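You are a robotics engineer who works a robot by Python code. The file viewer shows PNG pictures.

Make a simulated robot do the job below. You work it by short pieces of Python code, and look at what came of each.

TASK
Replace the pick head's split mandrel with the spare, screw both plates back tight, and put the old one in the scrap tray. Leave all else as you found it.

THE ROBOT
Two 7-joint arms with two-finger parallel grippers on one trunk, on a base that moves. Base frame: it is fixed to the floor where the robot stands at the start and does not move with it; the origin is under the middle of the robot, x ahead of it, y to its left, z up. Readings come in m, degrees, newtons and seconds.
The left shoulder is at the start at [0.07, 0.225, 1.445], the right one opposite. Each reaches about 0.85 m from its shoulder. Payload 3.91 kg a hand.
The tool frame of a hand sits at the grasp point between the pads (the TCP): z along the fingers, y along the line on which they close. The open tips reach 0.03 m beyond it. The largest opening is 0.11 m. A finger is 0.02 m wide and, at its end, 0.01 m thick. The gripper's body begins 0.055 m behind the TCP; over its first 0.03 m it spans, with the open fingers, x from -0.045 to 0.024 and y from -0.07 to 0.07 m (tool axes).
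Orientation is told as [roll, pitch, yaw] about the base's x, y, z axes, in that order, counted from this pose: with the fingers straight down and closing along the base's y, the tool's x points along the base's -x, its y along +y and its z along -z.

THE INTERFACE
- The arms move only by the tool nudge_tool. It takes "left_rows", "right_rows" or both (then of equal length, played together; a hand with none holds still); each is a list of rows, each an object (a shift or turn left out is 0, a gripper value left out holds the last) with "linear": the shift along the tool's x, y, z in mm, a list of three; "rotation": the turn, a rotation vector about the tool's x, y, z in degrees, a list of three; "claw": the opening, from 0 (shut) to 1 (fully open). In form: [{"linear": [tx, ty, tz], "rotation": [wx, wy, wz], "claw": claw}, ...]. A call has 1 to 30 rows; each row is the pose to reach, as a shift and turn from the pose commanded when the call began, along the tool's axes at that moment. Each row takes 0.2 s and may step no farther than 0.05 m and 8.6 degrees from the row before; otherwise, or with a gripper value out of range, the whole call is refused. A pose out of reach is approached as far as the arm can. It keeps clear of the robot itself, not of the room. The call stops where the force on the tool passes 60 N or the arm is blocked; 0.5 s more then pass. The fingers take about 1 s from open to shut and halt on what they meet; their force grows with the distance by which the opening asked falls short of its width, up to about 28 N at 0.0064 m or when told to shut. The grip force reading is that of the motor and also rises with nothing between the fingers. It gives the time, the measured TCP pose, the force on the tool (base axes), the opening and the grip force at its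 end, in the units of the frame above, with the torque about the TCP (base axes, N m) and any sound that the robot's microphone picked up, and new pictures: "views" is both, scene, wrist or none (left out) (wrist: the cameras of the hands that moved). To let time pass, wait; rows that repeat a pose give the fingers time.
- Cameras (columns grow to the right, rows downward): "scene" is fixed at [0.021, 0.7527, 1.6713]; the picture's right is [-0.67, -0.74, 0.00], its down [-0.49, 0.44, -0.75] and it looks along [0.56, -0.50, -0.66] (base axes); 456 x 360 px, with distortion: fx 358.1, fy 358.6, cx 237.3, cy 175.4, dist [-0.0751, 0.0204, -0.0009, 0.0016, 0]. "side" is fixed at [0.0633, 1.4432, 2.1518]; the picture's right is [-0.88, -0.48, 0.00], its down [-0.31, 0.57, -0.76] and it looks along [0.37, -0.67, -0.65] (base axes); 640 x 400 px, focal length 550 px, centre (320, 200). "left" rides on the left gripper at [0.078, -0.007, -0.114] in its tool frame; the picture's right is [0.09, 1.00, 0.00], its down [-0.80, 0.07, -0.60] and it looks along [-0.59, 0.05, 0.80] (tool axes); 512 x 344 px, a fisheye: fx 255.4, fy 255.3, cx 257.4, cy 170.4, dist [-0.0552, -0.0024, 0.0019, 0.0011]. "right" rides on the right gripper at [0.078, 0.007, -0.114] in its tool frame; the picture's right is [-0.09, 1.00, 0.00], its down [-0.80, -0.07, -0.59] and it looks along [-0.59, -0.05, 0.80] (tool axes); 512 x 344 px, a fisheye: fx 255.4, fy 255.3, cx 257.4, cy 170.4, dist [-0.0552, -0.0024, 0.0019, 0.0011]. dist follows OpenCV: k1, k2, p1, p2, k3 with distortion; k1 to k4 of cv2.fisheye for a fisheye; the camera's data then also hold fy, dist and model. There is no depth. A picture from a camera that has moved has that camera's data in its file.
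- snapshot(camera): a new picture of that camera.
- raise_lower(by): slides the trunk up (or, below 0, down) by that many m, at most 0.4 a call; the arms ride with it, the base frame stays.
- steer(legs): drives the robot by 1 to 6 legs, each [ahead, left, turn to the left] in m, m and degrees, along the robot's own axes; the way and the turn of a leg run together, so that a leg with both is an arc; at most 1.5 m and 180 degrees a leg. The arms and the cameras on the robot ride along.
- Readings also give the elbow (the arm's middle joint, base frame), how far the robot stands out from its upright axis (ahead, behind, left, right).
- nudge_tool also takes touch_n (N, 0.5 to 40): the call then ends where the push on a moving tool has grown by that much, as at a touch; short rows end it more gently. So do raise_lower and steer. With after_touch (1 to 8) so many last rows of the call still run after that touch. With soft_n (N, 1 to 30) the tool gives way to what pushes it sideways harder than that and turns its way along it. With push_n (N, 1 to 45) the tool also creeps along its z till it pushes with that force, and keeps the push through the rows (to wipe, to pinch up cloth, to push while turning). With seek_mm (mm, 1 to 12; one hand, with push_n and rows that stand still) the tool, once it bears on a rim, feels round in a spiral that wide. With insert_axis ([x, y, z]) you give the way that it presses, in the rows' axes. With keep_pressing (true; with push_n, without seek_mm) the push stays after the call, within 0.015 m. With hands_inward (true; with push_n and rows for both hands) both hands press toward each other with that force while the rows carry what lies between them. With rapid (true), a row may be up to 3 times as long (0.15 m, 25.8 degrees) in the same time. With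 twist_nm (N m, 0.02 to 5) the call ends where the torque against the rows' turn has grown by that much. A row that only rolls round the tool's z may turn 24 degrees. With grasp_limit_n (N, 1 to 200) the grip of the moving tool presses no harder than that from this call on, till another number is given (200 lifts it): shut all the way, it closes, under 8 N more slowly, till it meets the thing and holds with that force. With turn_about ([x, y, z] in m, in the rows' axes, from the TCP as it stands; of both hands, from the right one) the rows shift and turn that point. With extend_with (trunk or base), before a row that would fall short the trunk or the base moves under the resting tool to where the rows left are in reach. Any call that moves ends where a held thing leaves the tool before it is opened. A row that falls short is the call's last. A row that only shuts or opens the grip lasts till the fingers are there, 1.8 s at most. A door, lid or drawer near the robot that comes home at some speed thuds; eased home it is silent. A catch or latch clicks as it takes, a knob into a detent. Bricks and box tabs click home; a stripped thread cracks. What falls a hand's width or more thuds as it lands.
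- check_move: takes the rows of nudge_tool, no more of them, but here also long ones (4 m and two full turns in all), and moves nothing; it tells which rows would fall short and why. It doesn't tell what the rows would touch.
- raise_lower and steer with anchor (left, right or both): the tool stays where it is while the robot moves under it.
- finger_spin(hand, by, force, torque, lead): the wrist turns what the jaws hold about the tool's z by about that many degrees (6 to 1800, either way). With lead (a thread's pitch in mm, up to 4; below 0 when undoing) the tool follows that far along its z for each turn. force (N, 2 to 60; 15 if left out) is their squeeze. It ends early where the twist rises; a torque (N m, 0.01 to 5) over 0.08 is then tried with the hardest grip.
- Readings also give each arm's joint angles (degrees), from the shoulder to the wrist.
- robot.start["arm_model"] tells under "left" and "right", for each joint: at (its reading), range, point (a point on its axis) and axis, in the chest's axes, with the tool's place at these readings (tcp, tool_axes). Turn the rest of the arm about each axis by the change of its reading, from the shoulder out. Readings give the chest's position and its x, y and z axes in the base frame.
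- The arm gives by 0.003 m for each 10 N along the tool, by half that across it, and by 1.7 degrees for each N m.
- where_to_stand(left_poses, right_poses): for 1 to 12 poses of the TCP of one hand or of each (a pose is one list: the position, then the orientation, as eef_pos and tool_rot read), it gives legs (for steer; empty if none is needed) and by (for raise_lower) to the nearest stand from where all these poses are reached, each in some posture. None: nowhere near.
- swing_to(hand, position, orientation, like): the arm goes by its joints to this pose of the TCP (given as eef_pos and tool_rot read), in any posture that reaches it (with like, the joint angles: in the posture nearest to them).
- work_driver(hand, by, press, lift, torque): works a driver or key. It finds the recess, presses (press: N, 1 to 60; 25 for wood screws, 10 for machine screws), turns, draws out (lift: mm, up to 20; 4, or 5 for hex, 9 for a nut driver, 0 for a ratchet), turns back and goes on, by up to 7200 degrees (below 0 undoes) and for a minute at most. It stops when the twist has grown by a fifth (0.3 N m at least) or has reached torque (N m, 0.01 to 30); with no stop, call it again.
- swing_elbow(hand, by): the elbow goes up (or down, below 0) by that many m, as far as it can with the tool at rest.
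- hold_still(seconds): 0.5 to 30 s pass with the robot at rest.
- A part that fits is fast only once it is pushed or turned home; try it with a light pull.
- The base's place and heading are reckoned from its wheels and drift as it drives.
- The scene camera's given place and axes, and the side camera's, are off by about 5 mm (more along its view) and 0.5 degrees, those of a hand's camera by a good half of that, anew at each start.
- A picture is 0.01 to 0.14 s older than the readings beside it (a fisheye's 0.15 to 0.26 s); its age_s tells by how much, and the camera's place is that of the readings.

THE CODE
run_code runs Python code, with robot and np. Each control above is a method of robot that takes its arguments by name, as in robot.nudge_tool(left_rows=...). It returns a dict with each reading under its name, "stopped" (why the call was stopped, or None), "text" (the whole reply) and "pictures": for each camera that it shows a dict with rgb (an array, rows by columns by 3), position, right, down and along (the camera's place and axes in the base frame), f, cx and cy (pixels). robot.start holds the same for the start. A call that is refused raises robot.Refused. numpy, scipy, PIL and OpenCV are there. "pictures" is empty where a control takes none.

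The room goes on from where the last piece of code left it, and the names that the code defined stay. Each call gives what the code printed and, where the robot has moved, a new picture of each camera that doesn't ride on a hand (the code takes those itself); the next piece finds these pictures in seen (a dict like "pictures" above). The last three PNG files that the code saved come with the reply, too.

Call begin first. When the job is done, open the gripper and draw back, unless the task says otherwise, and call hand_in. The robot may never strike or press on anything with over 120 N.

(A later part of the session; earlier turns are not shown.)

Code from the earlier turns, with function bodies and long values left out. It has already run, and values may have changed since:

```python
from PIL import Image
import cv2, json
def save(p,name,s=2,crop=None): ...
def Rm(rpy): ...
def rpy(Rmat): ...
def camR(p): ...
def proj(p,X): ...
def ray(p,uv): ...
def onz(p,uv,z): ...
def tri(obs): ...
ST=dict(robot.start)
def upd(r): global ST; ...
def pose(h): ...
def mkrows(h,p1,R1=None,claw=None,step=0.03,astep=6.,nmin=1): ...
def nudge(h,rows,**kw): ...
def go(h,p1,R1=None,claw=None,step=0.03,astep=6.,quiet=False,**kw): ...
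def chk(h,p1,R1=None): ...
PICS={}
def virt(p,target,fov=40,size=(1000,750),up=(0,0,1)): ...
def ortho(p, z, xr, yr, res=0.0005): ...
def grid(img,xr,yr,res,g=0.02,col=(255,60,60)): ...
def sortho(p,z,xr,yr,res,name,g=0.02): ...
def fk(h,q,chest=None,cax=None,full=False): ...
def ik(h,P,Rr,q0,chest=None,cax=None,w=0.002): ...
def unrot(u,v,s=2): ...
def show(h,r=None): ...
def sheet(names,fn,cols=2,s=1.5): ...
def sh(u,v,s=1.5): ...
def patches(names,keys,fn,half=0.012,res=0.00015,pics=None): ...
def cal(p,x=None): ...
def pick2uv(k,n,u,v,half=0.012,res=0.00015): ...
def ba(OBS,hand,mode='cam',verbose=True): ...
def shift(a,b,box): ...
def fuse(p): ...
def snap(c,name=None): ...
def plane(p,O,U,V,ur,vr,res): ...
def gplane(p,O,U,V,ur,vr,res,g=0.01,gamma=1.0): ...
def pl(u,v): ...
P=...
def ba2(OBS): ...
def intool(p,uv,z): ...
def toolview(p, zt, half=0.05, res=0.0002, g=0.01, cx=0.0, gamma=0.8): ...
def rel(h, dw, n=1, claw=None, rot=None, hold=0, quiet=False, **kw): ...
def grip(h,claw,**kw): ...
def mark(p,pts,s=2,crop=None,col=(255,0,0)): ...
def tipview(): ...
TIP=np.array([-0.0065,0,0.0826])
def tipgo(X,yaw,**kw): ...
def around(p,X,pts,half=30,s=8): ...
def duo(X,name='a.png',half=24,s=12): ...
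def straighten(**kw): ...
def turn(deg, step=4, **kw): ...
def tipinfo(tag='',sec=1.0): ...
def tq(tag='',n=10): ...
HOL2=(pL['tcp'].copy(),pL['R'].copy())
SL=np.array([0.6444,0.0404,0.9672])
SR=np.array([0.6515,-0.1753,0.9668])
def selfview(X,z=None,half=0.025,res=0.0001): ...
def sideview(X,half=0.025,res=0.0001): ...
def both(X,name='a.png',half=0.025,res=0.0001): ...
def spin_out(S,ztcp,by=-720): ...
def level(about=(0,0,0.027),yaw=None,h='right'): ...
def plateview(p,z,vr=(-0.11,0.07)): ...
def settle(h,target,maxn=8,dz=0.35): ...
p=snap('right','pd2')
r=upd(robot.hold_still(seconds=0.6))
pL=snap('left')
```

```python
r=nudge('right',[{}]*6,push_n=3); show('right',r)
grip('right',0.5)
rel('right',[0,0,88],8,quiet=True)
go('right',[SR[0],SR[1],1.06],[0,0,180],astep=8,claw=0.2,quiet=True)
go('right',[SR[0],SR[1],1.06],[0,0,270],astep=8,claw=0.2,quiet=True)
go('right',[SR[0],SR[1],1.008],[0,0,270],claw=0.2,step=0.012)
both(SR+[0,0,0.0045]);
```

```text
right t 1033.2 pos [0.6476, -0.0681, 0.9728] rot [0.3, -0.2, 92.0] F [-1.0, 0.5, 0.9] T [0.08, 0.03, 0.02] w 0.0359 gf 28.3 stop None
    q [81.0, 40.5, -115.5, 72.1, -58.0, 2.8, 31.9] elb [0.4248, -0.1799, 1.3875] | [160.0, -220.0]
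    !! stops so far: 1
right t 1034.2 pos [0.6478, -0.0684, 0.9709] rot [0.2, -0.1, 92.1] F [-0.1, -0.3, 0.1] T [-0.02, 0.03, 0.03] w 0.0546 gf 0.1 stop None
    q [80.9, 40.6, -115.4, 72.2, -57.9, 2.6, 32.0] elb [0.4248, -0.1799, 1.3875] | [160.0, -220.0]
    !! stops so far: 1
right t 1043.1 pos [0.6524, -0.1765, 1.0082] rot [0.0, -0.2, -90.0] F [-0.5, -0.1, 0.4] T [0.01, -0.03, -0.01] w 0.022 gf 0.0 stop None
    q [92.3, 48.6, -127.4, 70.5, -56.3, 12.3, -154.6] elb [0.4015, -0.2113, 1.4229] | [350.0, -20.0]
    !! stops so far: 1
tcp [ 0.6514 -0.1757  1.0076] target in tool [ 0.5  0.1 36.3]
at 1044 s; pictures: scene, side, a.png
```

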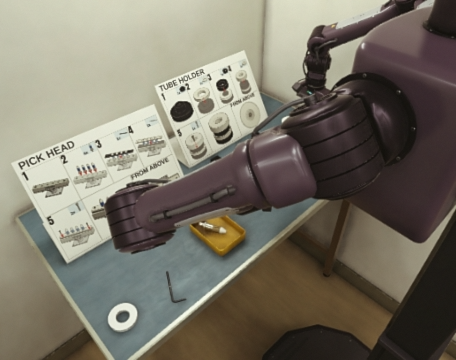

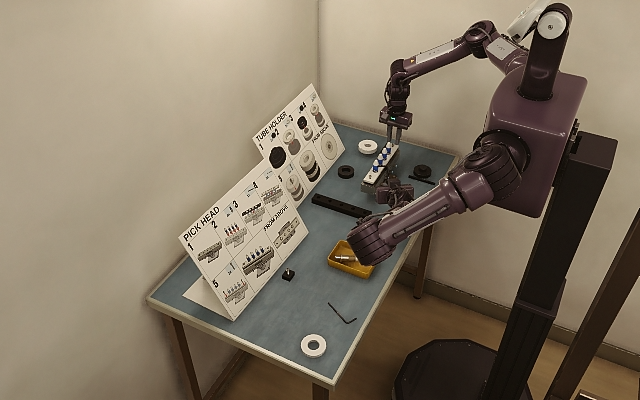

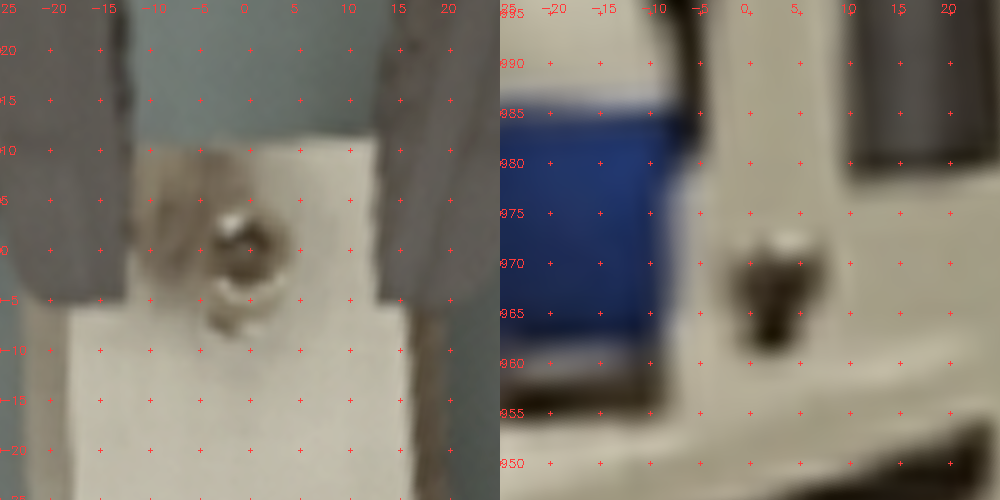

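```python
r=nudge('right',[{'linear':[0,0.6,d]} for d in(4,8,11,13.8,13.8)],touch_n=3); show('right',r)
r=upd(robot.finger_spin(hand='right',by=720,force=15,lead=1.0)); show('right',r)
both(SR+[0,0,0.0025]);
```

```text
right t 1045.2 pos [0.6529, -0.1759, 0.9946] rot [0.0, -0.2, -90.0] F [-0.1, 0.4, -0.1] T [0.02, -0.01, 0.01] w 0.022 gf 0.1 stop None
    q [90.2, 47.3, -127.4, 68.3, -54.7, 12.7, -154.8] elb [0.4062, -0.206, 1.4168] | [350.0, -20.0]
    !! stops so far: 1
right t 1082.6 pos [0.6514, -0.1763, 0.992] rot [-0.4, 0.7, 89.6] F [0.0, -0.4, -0.1] T [-0.04, 0.04, -0.01] w 0.0157 gf 0.1 stop None
    q [57.0, 49.9, -65.9, 60.8, -77.2, -17.5, 4.7] elb [0.3688, -0.2141, 1.3187] | None
    !! stops so far: 1
    !! fingers rolled: 720.0
    !! strokes: 5
tcp [ 0.651  -0.1762  0.992 ] target in tool [-1.2 -0.4 22.7]
at 1084 s; pictures: scene, side, a.png
```

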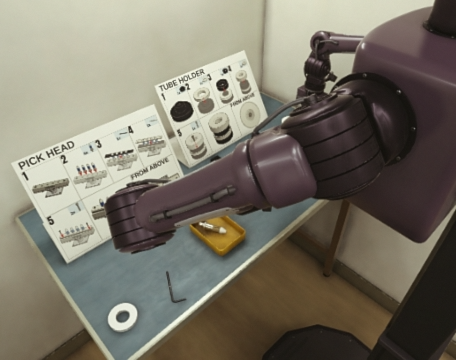

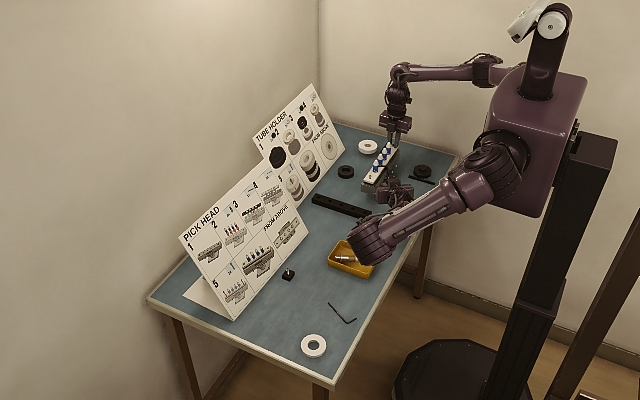

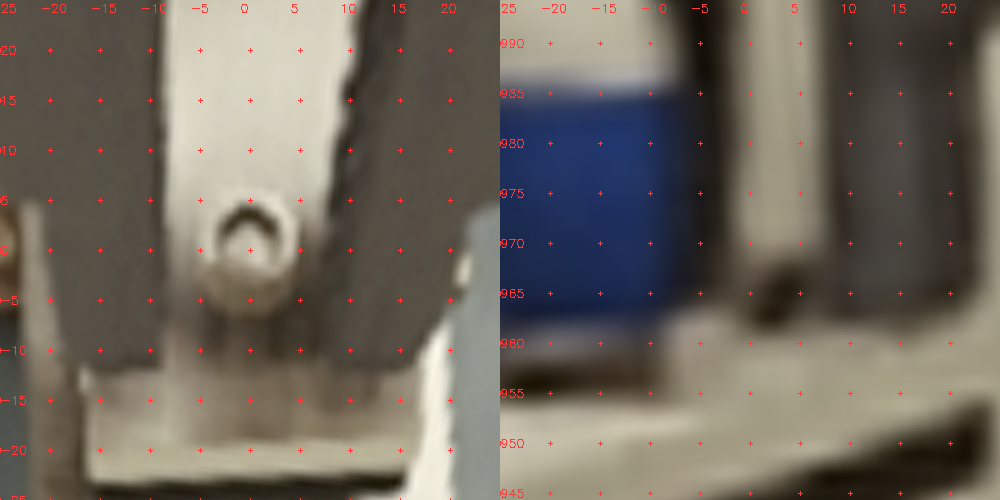

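```python
level()
p=snap('right'); d=(np.array([SR[0],SR[1],0.9935])-p['tcp'])*1000; d[:2]*=0.7
rel('right',d,2,hold=1,quiet=True)
r=upd(robot.finger_spin(hand='right',by=540,force=15,lead=1.0)); show('right',r)
a=both(SR+[0,0,0.001],None)
grip('right',0.2)
rel('right',[0,0,68],5,quiet=True)
y0=rpy(pose('right')[1])[2]%360; print(y0)
if y0<180: go('right',[0.65,-0.1,1.06],[0,0,180],astep=8,quiet=True)
go('right',[SL[0],SL[1],1.06],[0,0,270],astep=8,claw=0.2,quiet=True)
go('right',[SL[0],SL[1],1.008],[0,0,270],claw=0.2,step=0.012)
b=both(SL+[0,0,0.0045],None)
Image.fromarray(np.vstack([a,b])).save('a.png')
```

```text
right t 1146.2 pos [0.6513, -0.1751, 0.9907] rot [-0.1, 0.0, -79.8] F [0.1, 0.5, -0.2] T [0.03, -0.02, -0.01] w 0.0157 gf 0.1 stop None
    q [46.2, 44.6, -41.0, 56.4, -84.0, -32.4, 166.7] elb [0.3629, -0.199, 1.2832] | None
    !! stops so far: 1
    !! fingers rolled: 487.0
    !! strokes: 10
tcp [ 0.6516 -0.1755  0.9905] target in tool [ 0.2 -0.  22.7]
right t 1148.2 pos [0.6515, -0.1754, 0.9916] rot [-0.2, 0.1, -79.8] F [-1.4, 0.0, -0.2] T [0.0, -0.03, 0.03] w 0.0218 gf 0.2 stop None
    q [46.1, 44.7, -41.0, 56.3, -84.0, -32.3, 166.6] elb [0.3622, -0.1962, 1.2828] | [0.0, -360.0]
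    !! stops so far: 1
280.7
right t 1150.1 pos [0.6539, -0.1728, 1.016] rot [-0.2, 0.0, -79.3] F [-0.2, -0.5, 0.3] T [-0.02, 0.01, 0.0] w 0.0218 gf 0.0 stop None
    q [54.2, 48.8, -55.1, 60.8, -83.9, -22.8, 173.0] elb [0.3648, -0.2112, 1.3108] | [0.0, -360.0]
    !! right hand out of reach, approached as far as the arm can: row 1 (row 1: joint 5, 7 at its end (1 is at the shoulder); short by 0.01 m and 1.0 degrees)
    !! stops so far: 1
tcp [ 0.6534 -0.1731  1.016 ] target in tool [211.5  30.9  44.3]
at 1151 s; pictures: scene, side, a.png
```

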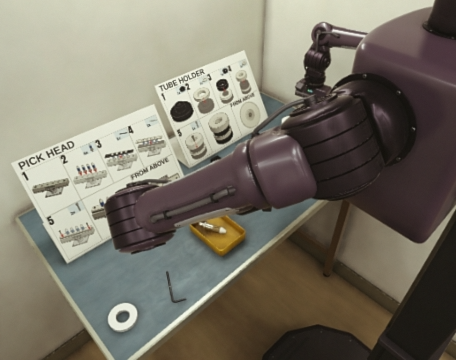

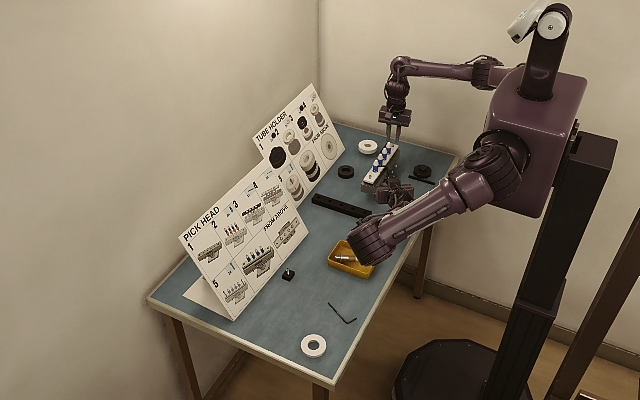

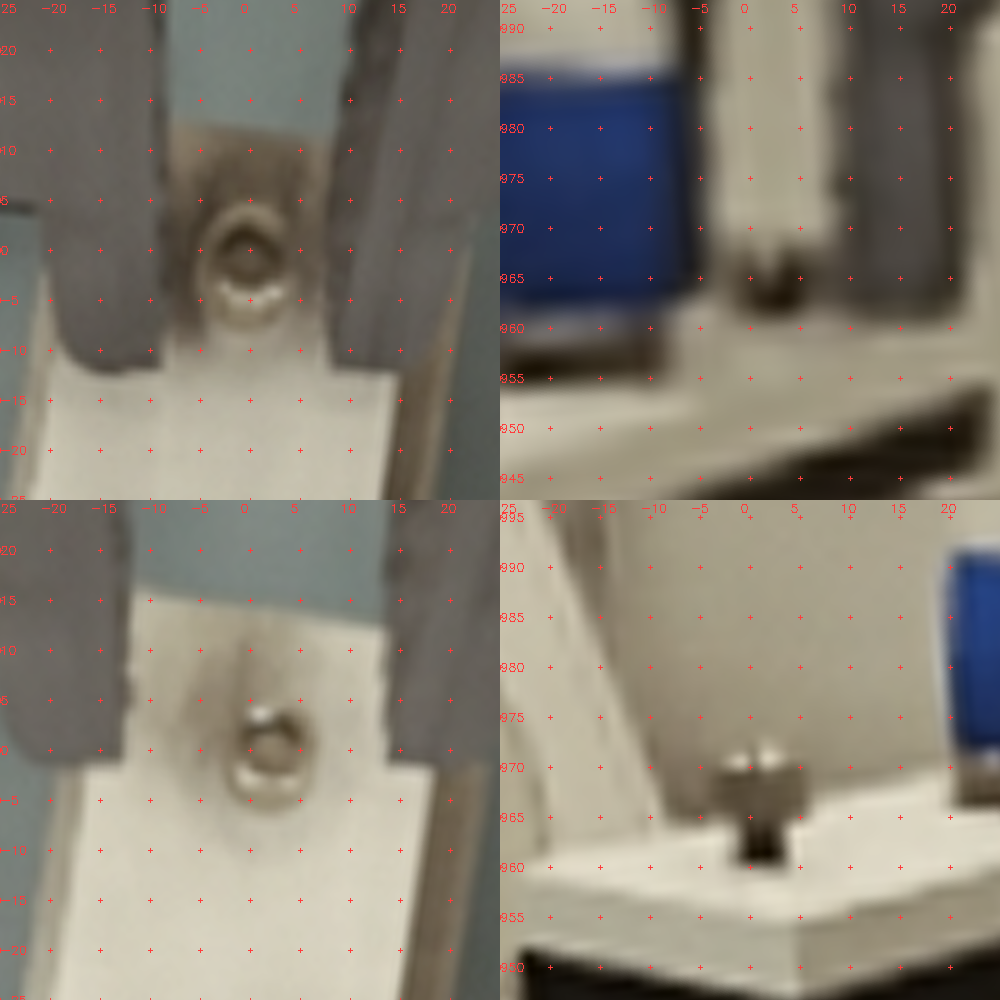

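```python
def nudge(h,rows,**kw):
    r=upd(robot.nudge_tool(**{h+'_rows':rows},**kw))
    if 'out of reach' in r['text'] or (r['stopped'] and 'as much as was asked' not in r['stopped'] and 'twist_nm' not in kw):
        show(h,r); raise RuntimeError('move fell short or was stopped')
    return r
r=upd(robot.swing_elbow(hand='right',by=0.09)); show('right',r)
rel('right',[0,0,45],4)
P=pose('right')[0]
go('right',P,[0,0,30],astep=8,quiet=True)
go('right',[0.65,-0.1,1.06],[0,0,150],astep=8,quiet=True)
go('right',[SL[0],SL[1],1.06],[0,0,270],astep=8,claw=0.2)
go('right',[SL[0],SL[1],1.008],[0,0,270],claw=0.2,step=0.012)
both(SL+[0,0,0.0045]);
```

```text
right t 1151.6 pos [0.6538, -0.1728, 1.016] rot [-0.2, 0.0, -79.3] F [0.1, -0.8, -0.8] T [-0.01, 0.01, -0.01] w 0.0218 gf 0.0 stop None
    q [54.2, 48.9, -55.1, 60.9, -83.9, -22.8, 173.0] elb [0.3648, -0.2112, 1.3108] | None
    !! right hand out of reach, approached as far as the arm can: row 1
    !! stops so far: 1
right t 1152.3 pos [0.6551, -0.1737, 1.0182] rot [-0.2, 0.0, -79.3] F [0.2, 0.3, -1.0] T [0.02, -0.03, -0.01] w 0.0218 gf 0.1 stop None
    q [54.5, 48.9, -55.0, 60.8, -84.2, -22.8, 173.1] elb [0.3685, -0.2127, 1.3162] | [0.0, -360.0]
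    !! right hand out of reach, approached as far as the arm can: row 1 (row 1: joint 5, 7 at its end (1 is at the shoulder); short by 0.009 m and 0.0 degrees)
    !! stops so far: 1
Traceback (most recent call last):
  File "code90", line 8, in <module>
    rel('right',[0,0,45],4)
    ~~~^^^^^^^^^^^^^^^^^^^^
  File "code31", line 6, in rel
    r=nudge(h,rows,**kw)
  File "code90", line 5, in nudge
    show(h,r); raise RuntimeError('move fell short or was stopped')
               ^^^^^^^^^^^^^^^^^^^^^^^^^^^^^^^^^^^^^^^^^^^^^^^^^^^^
RuntimeError: move fell short or was stopped
at 1152 s; pictures: scene, side
```

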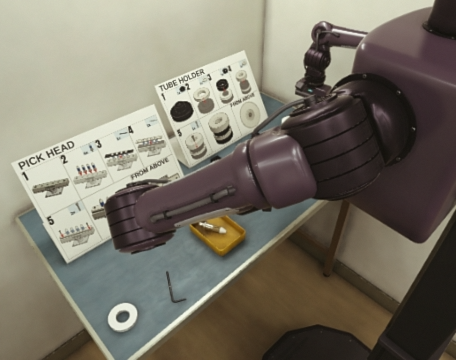

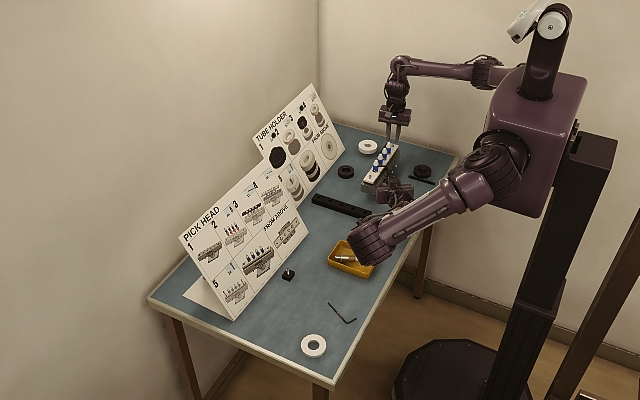

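```python
grip('right',0.06)
rel('right',[0,-4,0],8,rot=[0,0,60])
r=upd(robot.swing_elbow(hand='right',by=0.09)); show('right',r)
rel('right',[0,0,45],4)
```

```text
right t 1153.2 pos [0.6545, -0.1737, 1.018] rot [0.3, 0.4, -79.3] F [0.1, -0.7, -0.6] T [-0.01, 0.01, 0.01] w 0.0076 gf 0.1 stop None
    q [54.1, 49.3, -54.7, 61.3, -83.9, -22.3, 172.9] elb [0.367, -0.2119, 1.3156] | [0.0, -360.0]
    !! stops so far: 1
right t 1155.2 pos [0.6537, -0.1763, 1.0174] rot [0.0, 0.5, -19.3] F [-1.5, 0.0, -0.1] T [-0.01, 0.03, 0.0] w 0.0076 gf 0.0 stop None
    q [65.4, 51.5, -76.5, 62.5, -77.8, -10.4, 117.4] elb [0.3784, -0.2221, 1.3502] | [60.0, -310.0]
    !! stops so far: 1
right t 1157.1 pos [0.6533, -0.1768, 1.0172] rot [-0.2, 0.5, -19.5] F [0.3, 0.0, -0.4] T [0.01, -0.02, 0.01] w 0.0076 gf 0.0 stop None
    q [96.5, 47.1, -133.3, 71.1, -54.5, 16.0, 136.9] elb [0.4044, -0.2072, 1.4394] | None
    !! stops so far: 1
right t 1158.4 pos [0.6528, -0.1791, 1.064] rot [-0.1, 0.4, -19.5] F [1.0, 0.2, 0.0] T [-0.05, 0.02, -0.02] w 0.0076 gf 0.0 stop None
    q [98.8, 51.6, -125.5, 74.1, -63.7, 12.9, 133.3] elb [0.3872, -0.222, 1.4463] | [40.0, -310.0]
    !! stops so far: 1
at 1158 s; pictures: scene, side
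```

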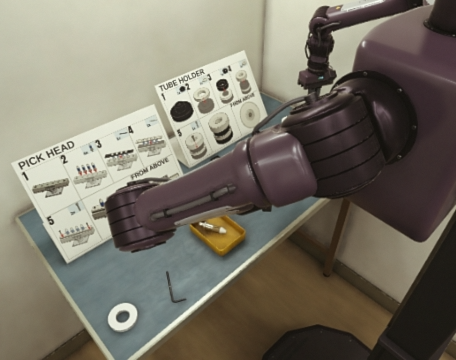

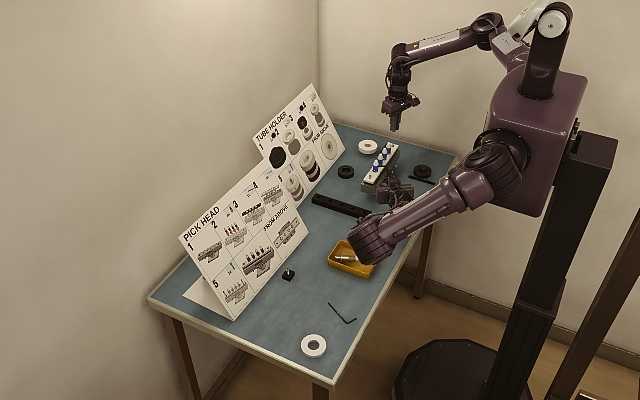

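```python
go('left',[0.53,0.22,1.04],[0,-65,-55],step=0.02,quiet=True)
go('right',[0.65,-0.12,1.06],[0,0,120],astep=8,quiet=True)
go('right',[SL[0],SL[1],1.06],[0,0,270],astep=8,claw=0.2)
go('right',[SL[0],SL[1],1.008],[0,0,270],claw=0.2,step=0.012)
both(SL+[0,0,0.0045]);
```

```text
right t 1168.5 pos [0.6443, 0.0391, 1.0605] rot [0.2, -0.1, -90.0] F [-0.9, -0.3, -0.1] T [-0.03, -0.03, 0.01] w 0.0224 gf 0.1 stop None
    q [100.9, 30.9, -125.2, 87.9, -60.6, 10.0, -123.1] elb [0.4532, -0.1375, 1.4608] | [300.0, -60.0]
    !! stops so far: 1
right t 1169.9 pos [0.6438, 0.0412, 1.0076] rot [0.1, -0.2, -90.0] F [1.2, -0.6, -0.1] T [-0.04, 0.03, -0.01] w 0.0224 gf 0.1 stop None
    q [94.2, 28.2, -126.7, 82.8, -55.9, 7.4, -124.2] elb [0.4617, -0.1269, 1.4331] | [310.0, -60.0]
    !! stops so far: 1
tcp [0.6436 0.0411 1.0079] target in tool [-0.6  0.7 36.2]
at 1171 s; pictures: scene, side, a.png
```

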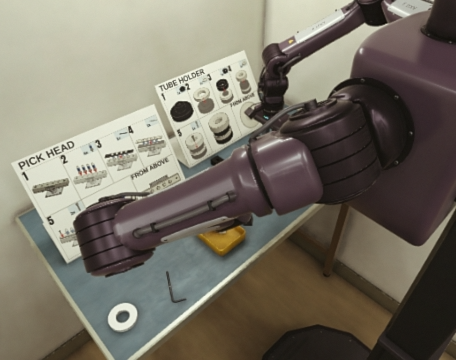

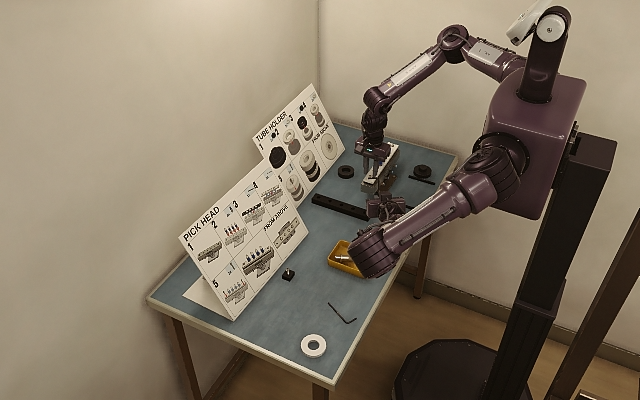

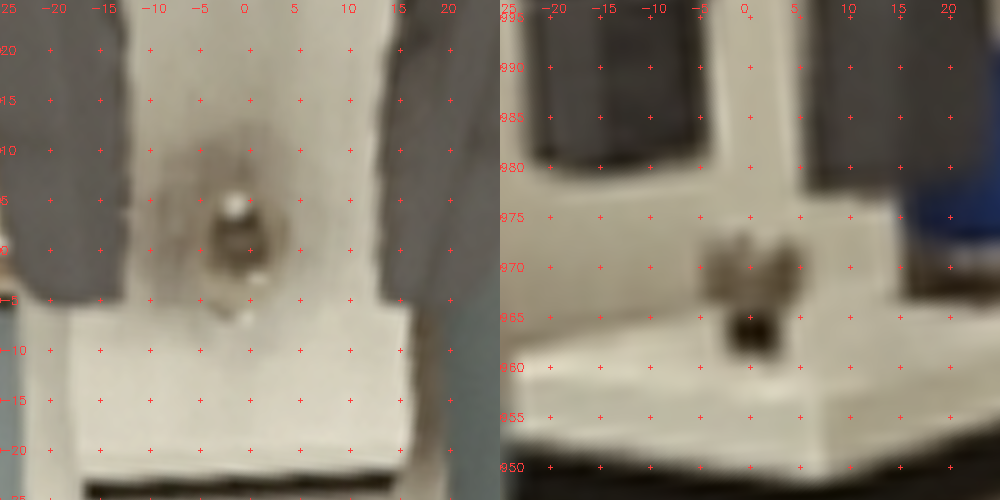

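```python
r=nudge('right',[{'linear':[-0.8,1.0,d]} for d in(4,8,11,13.8,13.8)],touch_n=3); show('right',r)
r=upd(robot.finger_spin(hand='right',by=720,force=15,lead=1.0)); show('right',r)
a=both(SL+[0,0,0.0025],None)
if not r['stopped']:
    level()
    p=snap('right'); d=(np.array([SL[0],SL[1],0.9935])-p['tcp'])*1000; d[:2]*=0.7
    rel('right',d,2,hold=1,quiet=True)
    r=upd(robot.finger_spin(hand='right',by=540,force=15,lead=1.0)); show('right',r)
b=both(SL+[0,0,0.001],None)
Image.fromarray(np.vstack([a,b])).save('a.png')
```

```text
right t 1172.1 pos [0.6468, 0.0398, 0.9943] rot [-0.3, 0.2, -90.1] F [0.5, 0.0, 0.1] T [-0.01, 0.01, -0.02] w 0.0224 gf 0.0 stop None
    q [92.4, 27.3, -127.0, 80.2, -54.6, 8.0, -125.3] elb [0.4649, -0.1205, 1.4221] | [320.0, -50.0]
    !! stops so far: 1
right t 1232.2 pos [0.6453, 0.0403, 0.9928] rot [-0.4, 0.1, -42.8] F [-0.7, 0.0, 0.3] T [0.03, 0.0, 0.02] w 0.0168 gf 0.1 stop None
    q [59.4, 32.0, -70.2, 72.1, -84.1, -25.1, 167.0] elb [0.4232, -0.141, 1.2898] | None
    !! stops so far: 1
    !! fingers rolled: 691.0
    !! strokes: 10
tcp [0.6448 0.0405 0.9926] target in tool [ 0.1 -0.2 22.9]
right t 1295.3 pos [0.6463, 0.04, 0.991] rot [0.0, -0.1, -50.3] F [-0.1, 0.8, -0.3] T [0.01, -0.01, -0.02] w 0.016 gf 0.1 stop None
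    q [58.2, 31.9, -68.6, 71.7, -83.9, -26.4, 173.6] elb [0.4174, -0.138, 1.2841] | None
    !! stops so far: 1
    !! fingers rolled: 540.0
    !! strokes: 8
tcp [0.6463 0.0402 0.9904] target in tool [ 1.4 -1.3 22.2]
at 1296 s; pictures: scene, side, a.png
```

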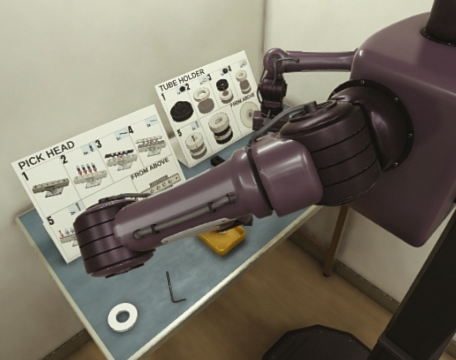

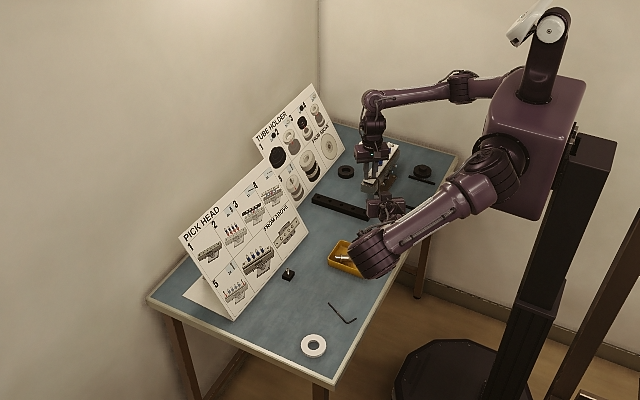

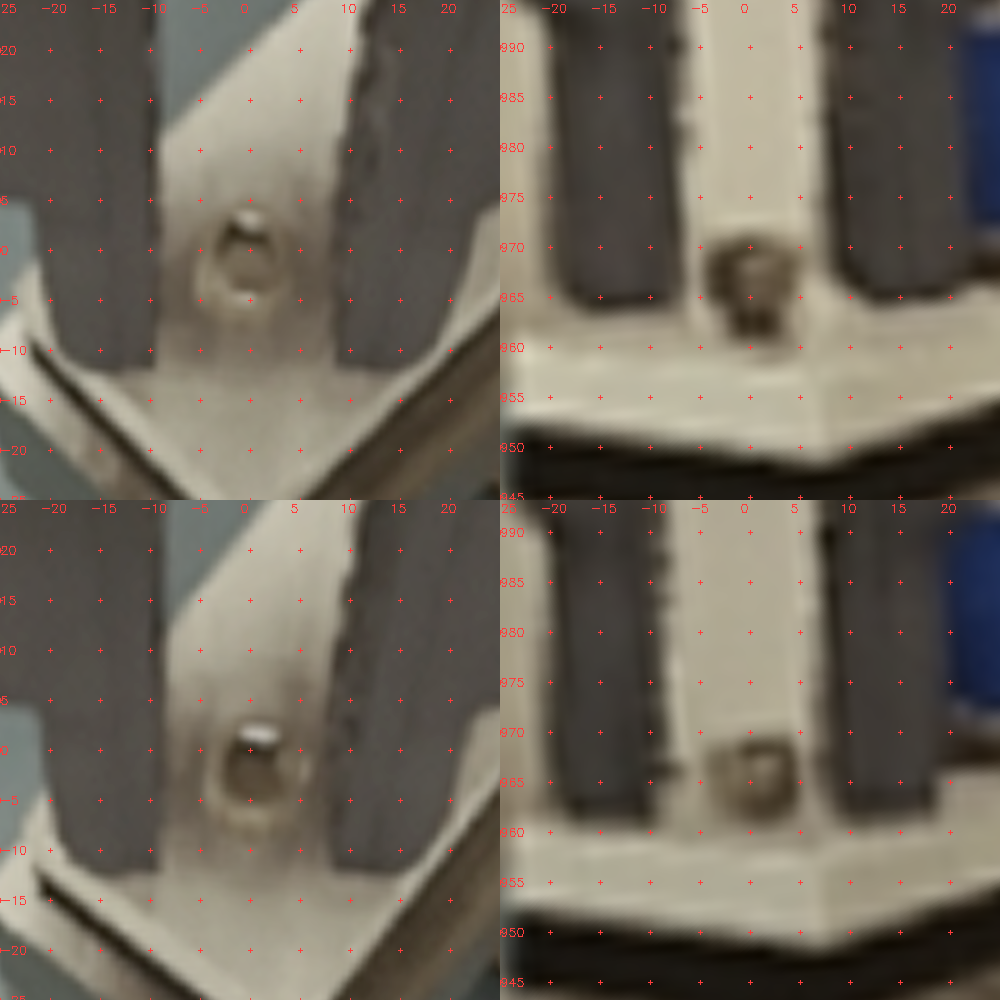

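```python
rel('right',[0,0,3],8,rot=[0,0,60],quiet=True)
r=upd(robot.swing_elbow(hand='right',by=0.08)); show('right',r)
rel('right',[0,0,70],5)
go('right',[0.58,0.0,1.12],[0,0,110],astep=8,claw=0.25,quiet=True)
go('right',[0.55,0.05,1.18],[0,0,200],astep=8,claw=0.25)
go('left',HOL2[0],Rm([0,-90,-70]),step=0.02,astep=4)
pL=snap('left'); KL=np.array([0.0243-0.0927,0,0.0193]); kc=pL['tcp']+pL['R']@KL; print(kc)
RR=Rm([0,0,200]); T=kc+RR@[0.0065,0.0,0.010]
go('right',T+[0,0,0.07],RR,claw=0.25,step=0.02)
pb=snap('right')
pts=[pL['tcp']+pL['R']@(KL+v) for v in([0,0,0],[0,0.0323,0])]
Image.fromarray(np.hstack([toolview(pL,0.020,0.04,0.00012,0.005),cv2.resize(mark(pb,pts,4,(200,40,320,160)),(667,667))])).save('a.png')
```

```text
right t 1299.7 pos [0.6459, 0.0408, 0.9959] rot [0.1, 0.0, 9.5] F [0.8, -0.2, -0.3] T [-0.04, 0.02, -0.01] w 0.016 gf 0.0 stop None
    q [93.8, 27.5, -127.9, 81.6, -54.3, 8.2, 136.1] elb [0.4662, -0.121, 1.4241] | None
    !! stops so far: 1
right t 1301.0 pos [0.6454, 0.0407, 1.0649] rot [0.2, 0.0, 9.5] F [0.4, 0.0, -0.8] T [0.01, -0.03, -0.02] w 0.016 gf 0.0 stop None
    q [98.5, 32.2, -120.8, 87.2, -63.8, 8.4, 135.4] elb [0.4526, -0.1446, 1.4494] | [40.0, -320.0]
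    !! stops so far: 1
right t 1306.9 pos [0.5511, 0.0507, 1.1799] rot [0.1, -0.3, -159.7] F [-0.9, -0.4, 0.4] T [0.0, -0.02, -0.02] w 0.028 gf 0.0 stop None
    q [122.5, 40.2, -125.1, 116.7, -67.9, 15.8, -38.2] elb [0.3968, -0.1776, 1.5426] | [210.0, -140.0]
    !! stops so far: 1
left t 1309.5 pos [0.544, 0.1995, 1.0499] rot [107.4, -90.0, -177.1] F [-0.1, -0.2, 0.3] T [0.01, -0.01, -0.01] w 0.0049 gf 17.8 stop None
    q [47.9, 41.2, -109.9, 93.8, 33.9, 22.1, 53.6] elb [0.3646, 0.6346, 1.2577] | [240.0, -180.0]
    !! stops so far: 1
[0.5506 0.1815 1.1185]
right t 1311.9 pos [0.5569, 0.1835, 1.1793] rot [0.1, 0.1, -159.9] F [-0.3, 0.1, 0.1] T [0.02, -0.01, 0.01] w 0.028 gf 0.2 stop None
    q [116.1, 18.2, -115.8, 106.5, -66.6, 18.6, -23.5] elb [0.4545, -0.0726, 1.5424] | [200.0, -160.0]
    !! stops so far: 1
at 1312 s; pictures: scene, side, a.png
```

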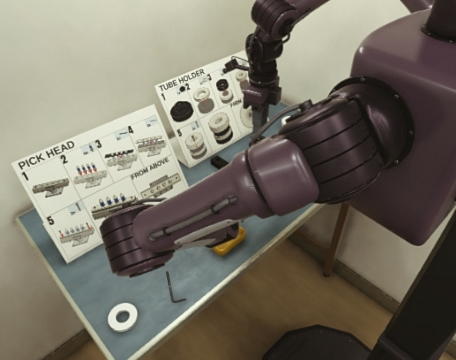

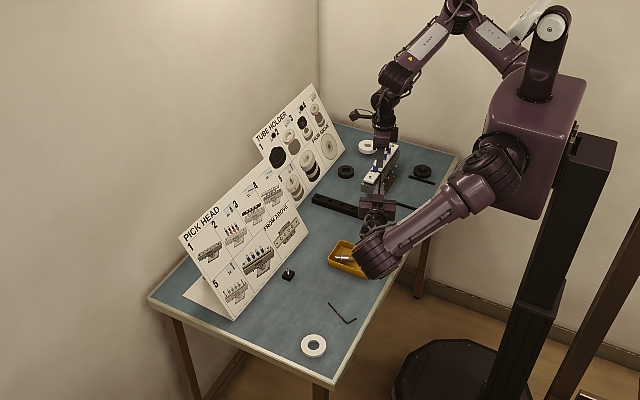

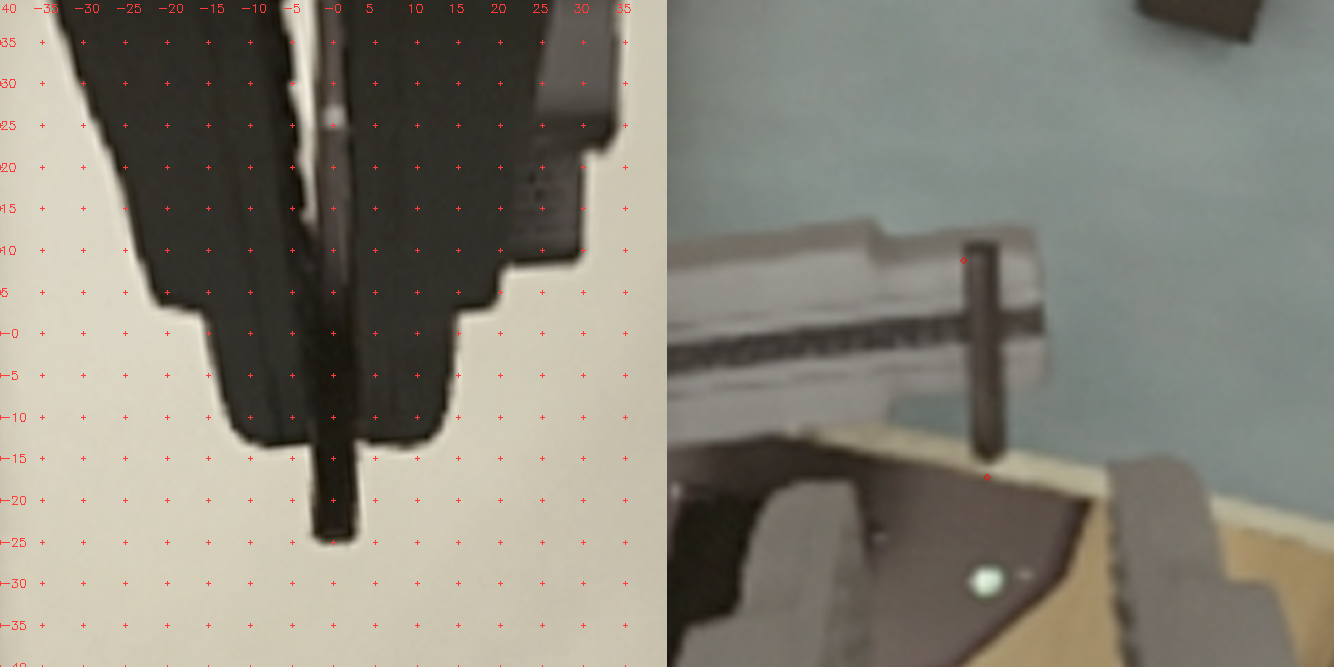

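```python
r=nudge('right',[{'linear':[1.5,0,10*i],'rotation':[0,0,4.5]} for i in range(1,4)])
r=nudge('right',[{'linear':[0,0,41*i/6]} for i in range(1,7)],touch_n=4); show('right',r)
pb=snap('right'); 
tv=[pb['tcp']+pb['R']@v for v in([-0.006,0,-0.01],[0.0263,0,-0.01],[-0.006,0,0.0827])]
p4=PICS['ho4']
Image.fromarray(np.hstack([mark(pb,tv,6,(210,90,310,200)),mark(p4,[p4['tcp']+p4['R']@v for v in([-0.006,0,-0.01],[0.0263,0,-0.01],[-0.006,0,0.0827])],6,(210,90,310,200))])).save('a.png')
```

```text
right t 1315.8 pos [0.5588, 0.184, 1.1083] rot [0.1, 0.1, -164.3] F [0.3, 0.4, 1.3] T [0.0, 0.04, -0.01] w 0.028 gf 0.1 stop None
    q [107.9, 15.8, -120.7, 103.2, -61.4, 10.9, -20.1] elb [0.475, -0.0596, 1.5] | [200.0, -160.0]
    !! stops so far: 1
at 1316 s; pictures: scene, side, a.png
```

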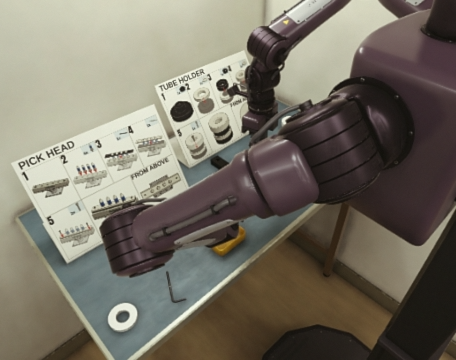

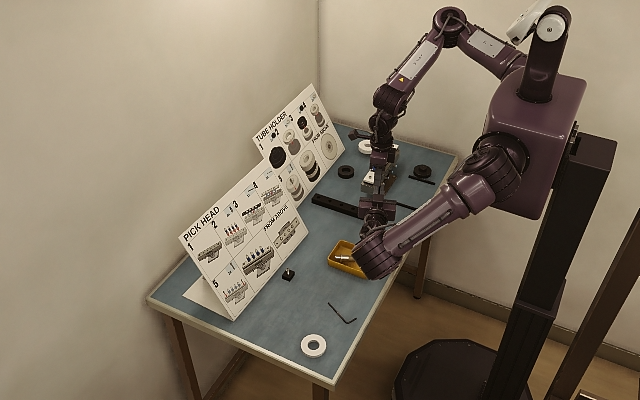

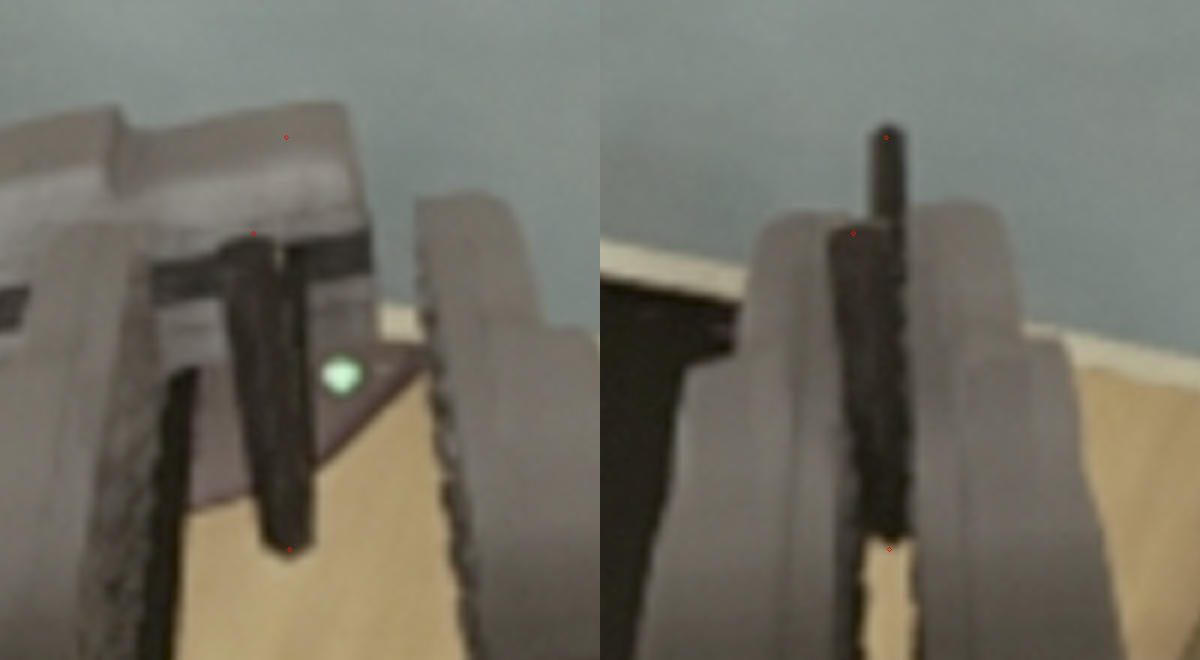

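```python
nudge('right',[{'linear':[-1.3,-0.3,0],'claw':0.12}]*2)
grip('right',0.0,grasp_limit_n=200)
assert 0.003<ST['right_grip_width']<0.007
grip('left',0.2)
r=nudge('left',[{'linear':[0,0,-10*i]} for i in range(1,8)]); show('left',r)
P0=pose('right')[0]; TV=[]
for yw in (200,110,20):
    go('right',P0,[0,0,yw],astep=8,quiet=True); tipview()
ims=[]
for pL,pR in TV:
    X=pR['tcp']+pR['R']@TIP; c=cal(pL); 
    Uv=c['right'].copy(); Uv[2]=0; Uv/=np.linalg.norm(Uv)
    ims.append(gplane(c,X,Uv,[0,0,1],(-0.015,0.015),(-0.01,0.056),0.0001,0.005)[:660])
ims.append(mark(pR,[X],6,(210,90,310,200)))
Image.fromarray(np.hstack(ims)).save('a.png')
```

```text
right t 1318.0 pos [0.5571, 0.184, 1.1075] rot [0.2, -0.1, -164.4] F [1.1, -0.9, -0.1] T [-0.08, -0.06, -0.03] w 0.0045 gf 28.0 stop None
    q [107.9, 15.6, -120.6, 103.3, -61.6, 10.9, -19.8] elb [0.4743, -0.0608, 1.5027] | [200.0, -160.0]
    !! stops so far: 1
left t 1319.0 pos [0.5447, 0.1998, 1.05] rot [-138.8, -89.9, 69.1] F [0.3, -0.2, 0.1] T [-0.03, -0.02, -0.02] w 0.0215 gf 0.1 stop None
    q [48.0, 41.3, -109.9, 94.2, 33.8, 21.8, 53.6] elb [0.3616, 0.6373, 1.2573] | [240.0, -180.0]
    !! stops so far: 1
left t 1321.4 pos [0.5201, 0.2637, 1.051] rot [-136.5, -89.9, 66.8] F [0.0, 0.0, 0.2] T [0.02, -0.01, -0.02] w 0.0215 gf 0.1 stop None
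    q [48.2, 51.5, -113.3, 99.1, 36.3, 27.9, 52.9] elb [0.3364, 0.6799, 1.2825] | [240.0, -130.0]
    !! stops so far: 1
at 1331 s; pictures: scene, side, a.png
```

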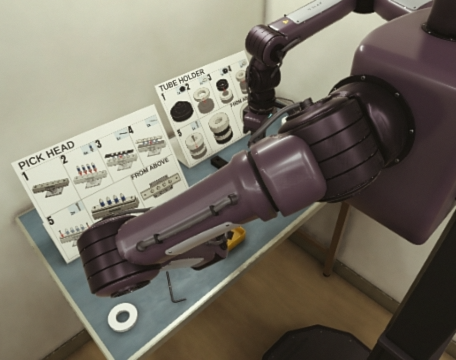

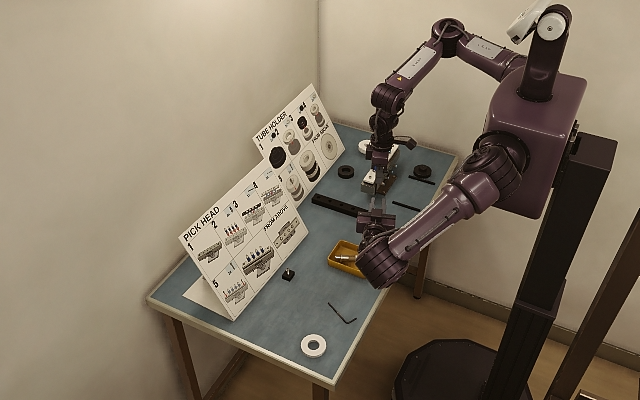

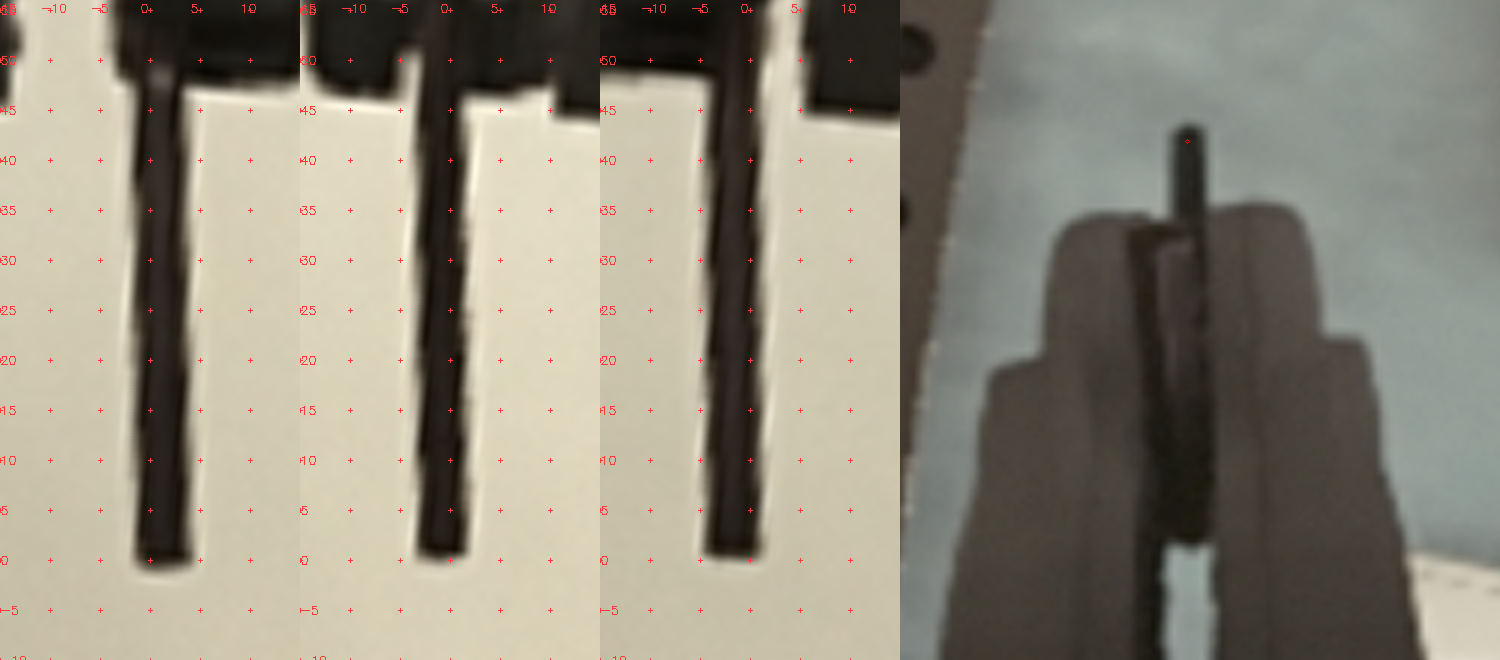

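```python
TIP=np.array([-0.0054,0,0.0822])
tipgo([0.60,0.07,1.04],150,astep=8,quiet=True)
tipgo(SL+[0,0,0.05],290,astep=8,quiet=True)
go('left',[0.56,0.21,1.03],[0,-55,-62],claw=0.8,step=0.02,quiet=True)
tipgo(SL+[0,0,0.013],290,step=0.01)
rel('right',[0,0,-8],8,hold=1)
duo(SL,half=18,s=16);
```

```text
right t 1343.1 pos [0.6435, 0.0468, 1.0638] rot [0.1, 0.1, -69.8] F [0.2, -0.3, -0.7] T [0.01, 0.03, -0.03] w 0.0045 gf 28.4 stop None
    q [103.3, 28.9, -128.6, 88.8, -57.8, 12.0, -140.6] elb [0.4588, -0.1274, 1.4732] | [320.0, -40.0]
    !! stops so far: 1
right t 1345.0 pos [0.6433, 0.0466, 1.0545] rot [0.1, 0.1, -69.8] F [0.4, -0.4, -0.8] T [-0.01, 0.01, 0.0] w 0.0045 gf 27.8 stop None
    q [102.1, 28.6, -128.9, 88.2, -57.0, 11.4, -140.7] elb [0.457, -0.1275, 1.4657] | [320.0, -40.0]
    !! stops so far: 1
tip [0.6445 0.0413 0.9728] F [0.5, 0.7, -0.6] T [-0.01, -0.04, 0.03] w 0.0045
at 1346 s; pictures: scene, side, a.png
```

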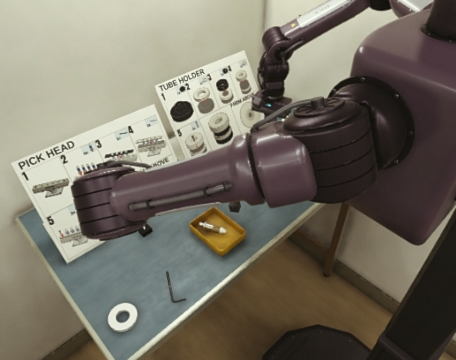

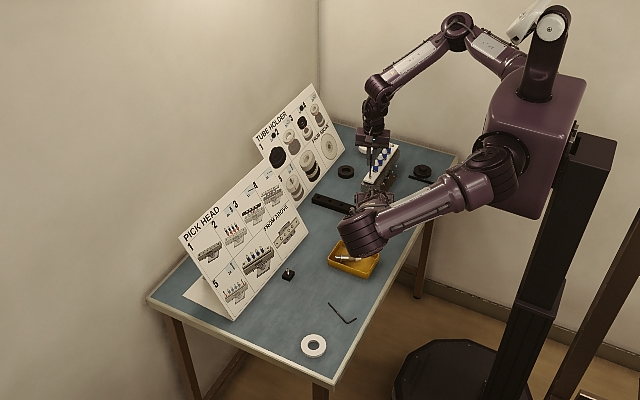

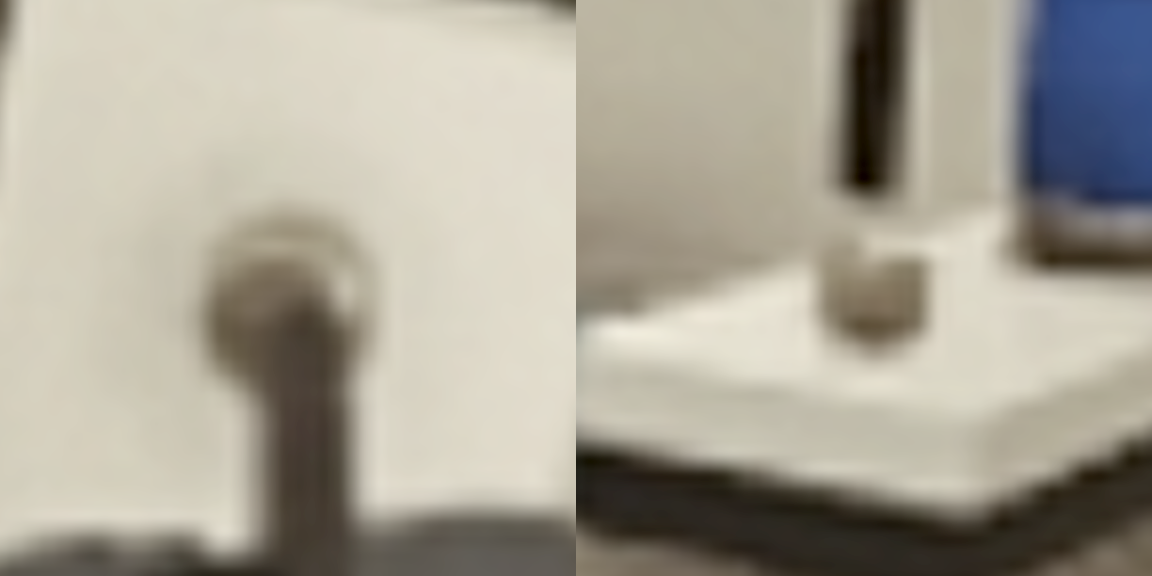

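```python
r=nudge('right',[{'linear':[-0.5,-1.0,0.6*i]} for i in range(1,15)],touch_n=3); print(r['stopped'])
tipinfo('touch')
r=nudge('right',[{}]*6,push_n=4); X,F,T=tipinfo('push')
a=duo(SL,None,half=18,s=16)
for i in range(8):
    if X[2]<0.9658: break
    turn(10,step=2.5,push_n=4); X,F,T=tipinfo('cw')
b=duo(SL,None,half=18,s=16)
Image.fromarray(np.vstack([a,b])).save('a.png')
```

```text
stopped in row 13 (right hand): the force on the tool changed by as much as was asked; the commanded pose now lies on the row's line, as far along as the tool got
touch tip [0.6429 0.0413 0.9658] rot [0.2, 0.0, -69.8] F [ 1.4 -0.8 -0.1] Ttip [-0.015  0.055  0.015] w 0.0045
push tip [0.6433 0.0412 0.9654] rot [0.2, -0.2, -69.9] F [ 1.1 -1.7  4. ] Ttip [-0.009  0.009  0.008] w 0.0045
tip [0.6438 0.0401 0.9659] F [1.1, -2.2, 2.7] T [-0.17, -0.15, 0.01] w 0.0045
tip [0.6436 0.0402 0.9658] F [1.3, -1.2, 2.3] T [-0.2, -0.15, -0.03] w 0.0045
at 1354 s; pictures: scene, side, a.png
```

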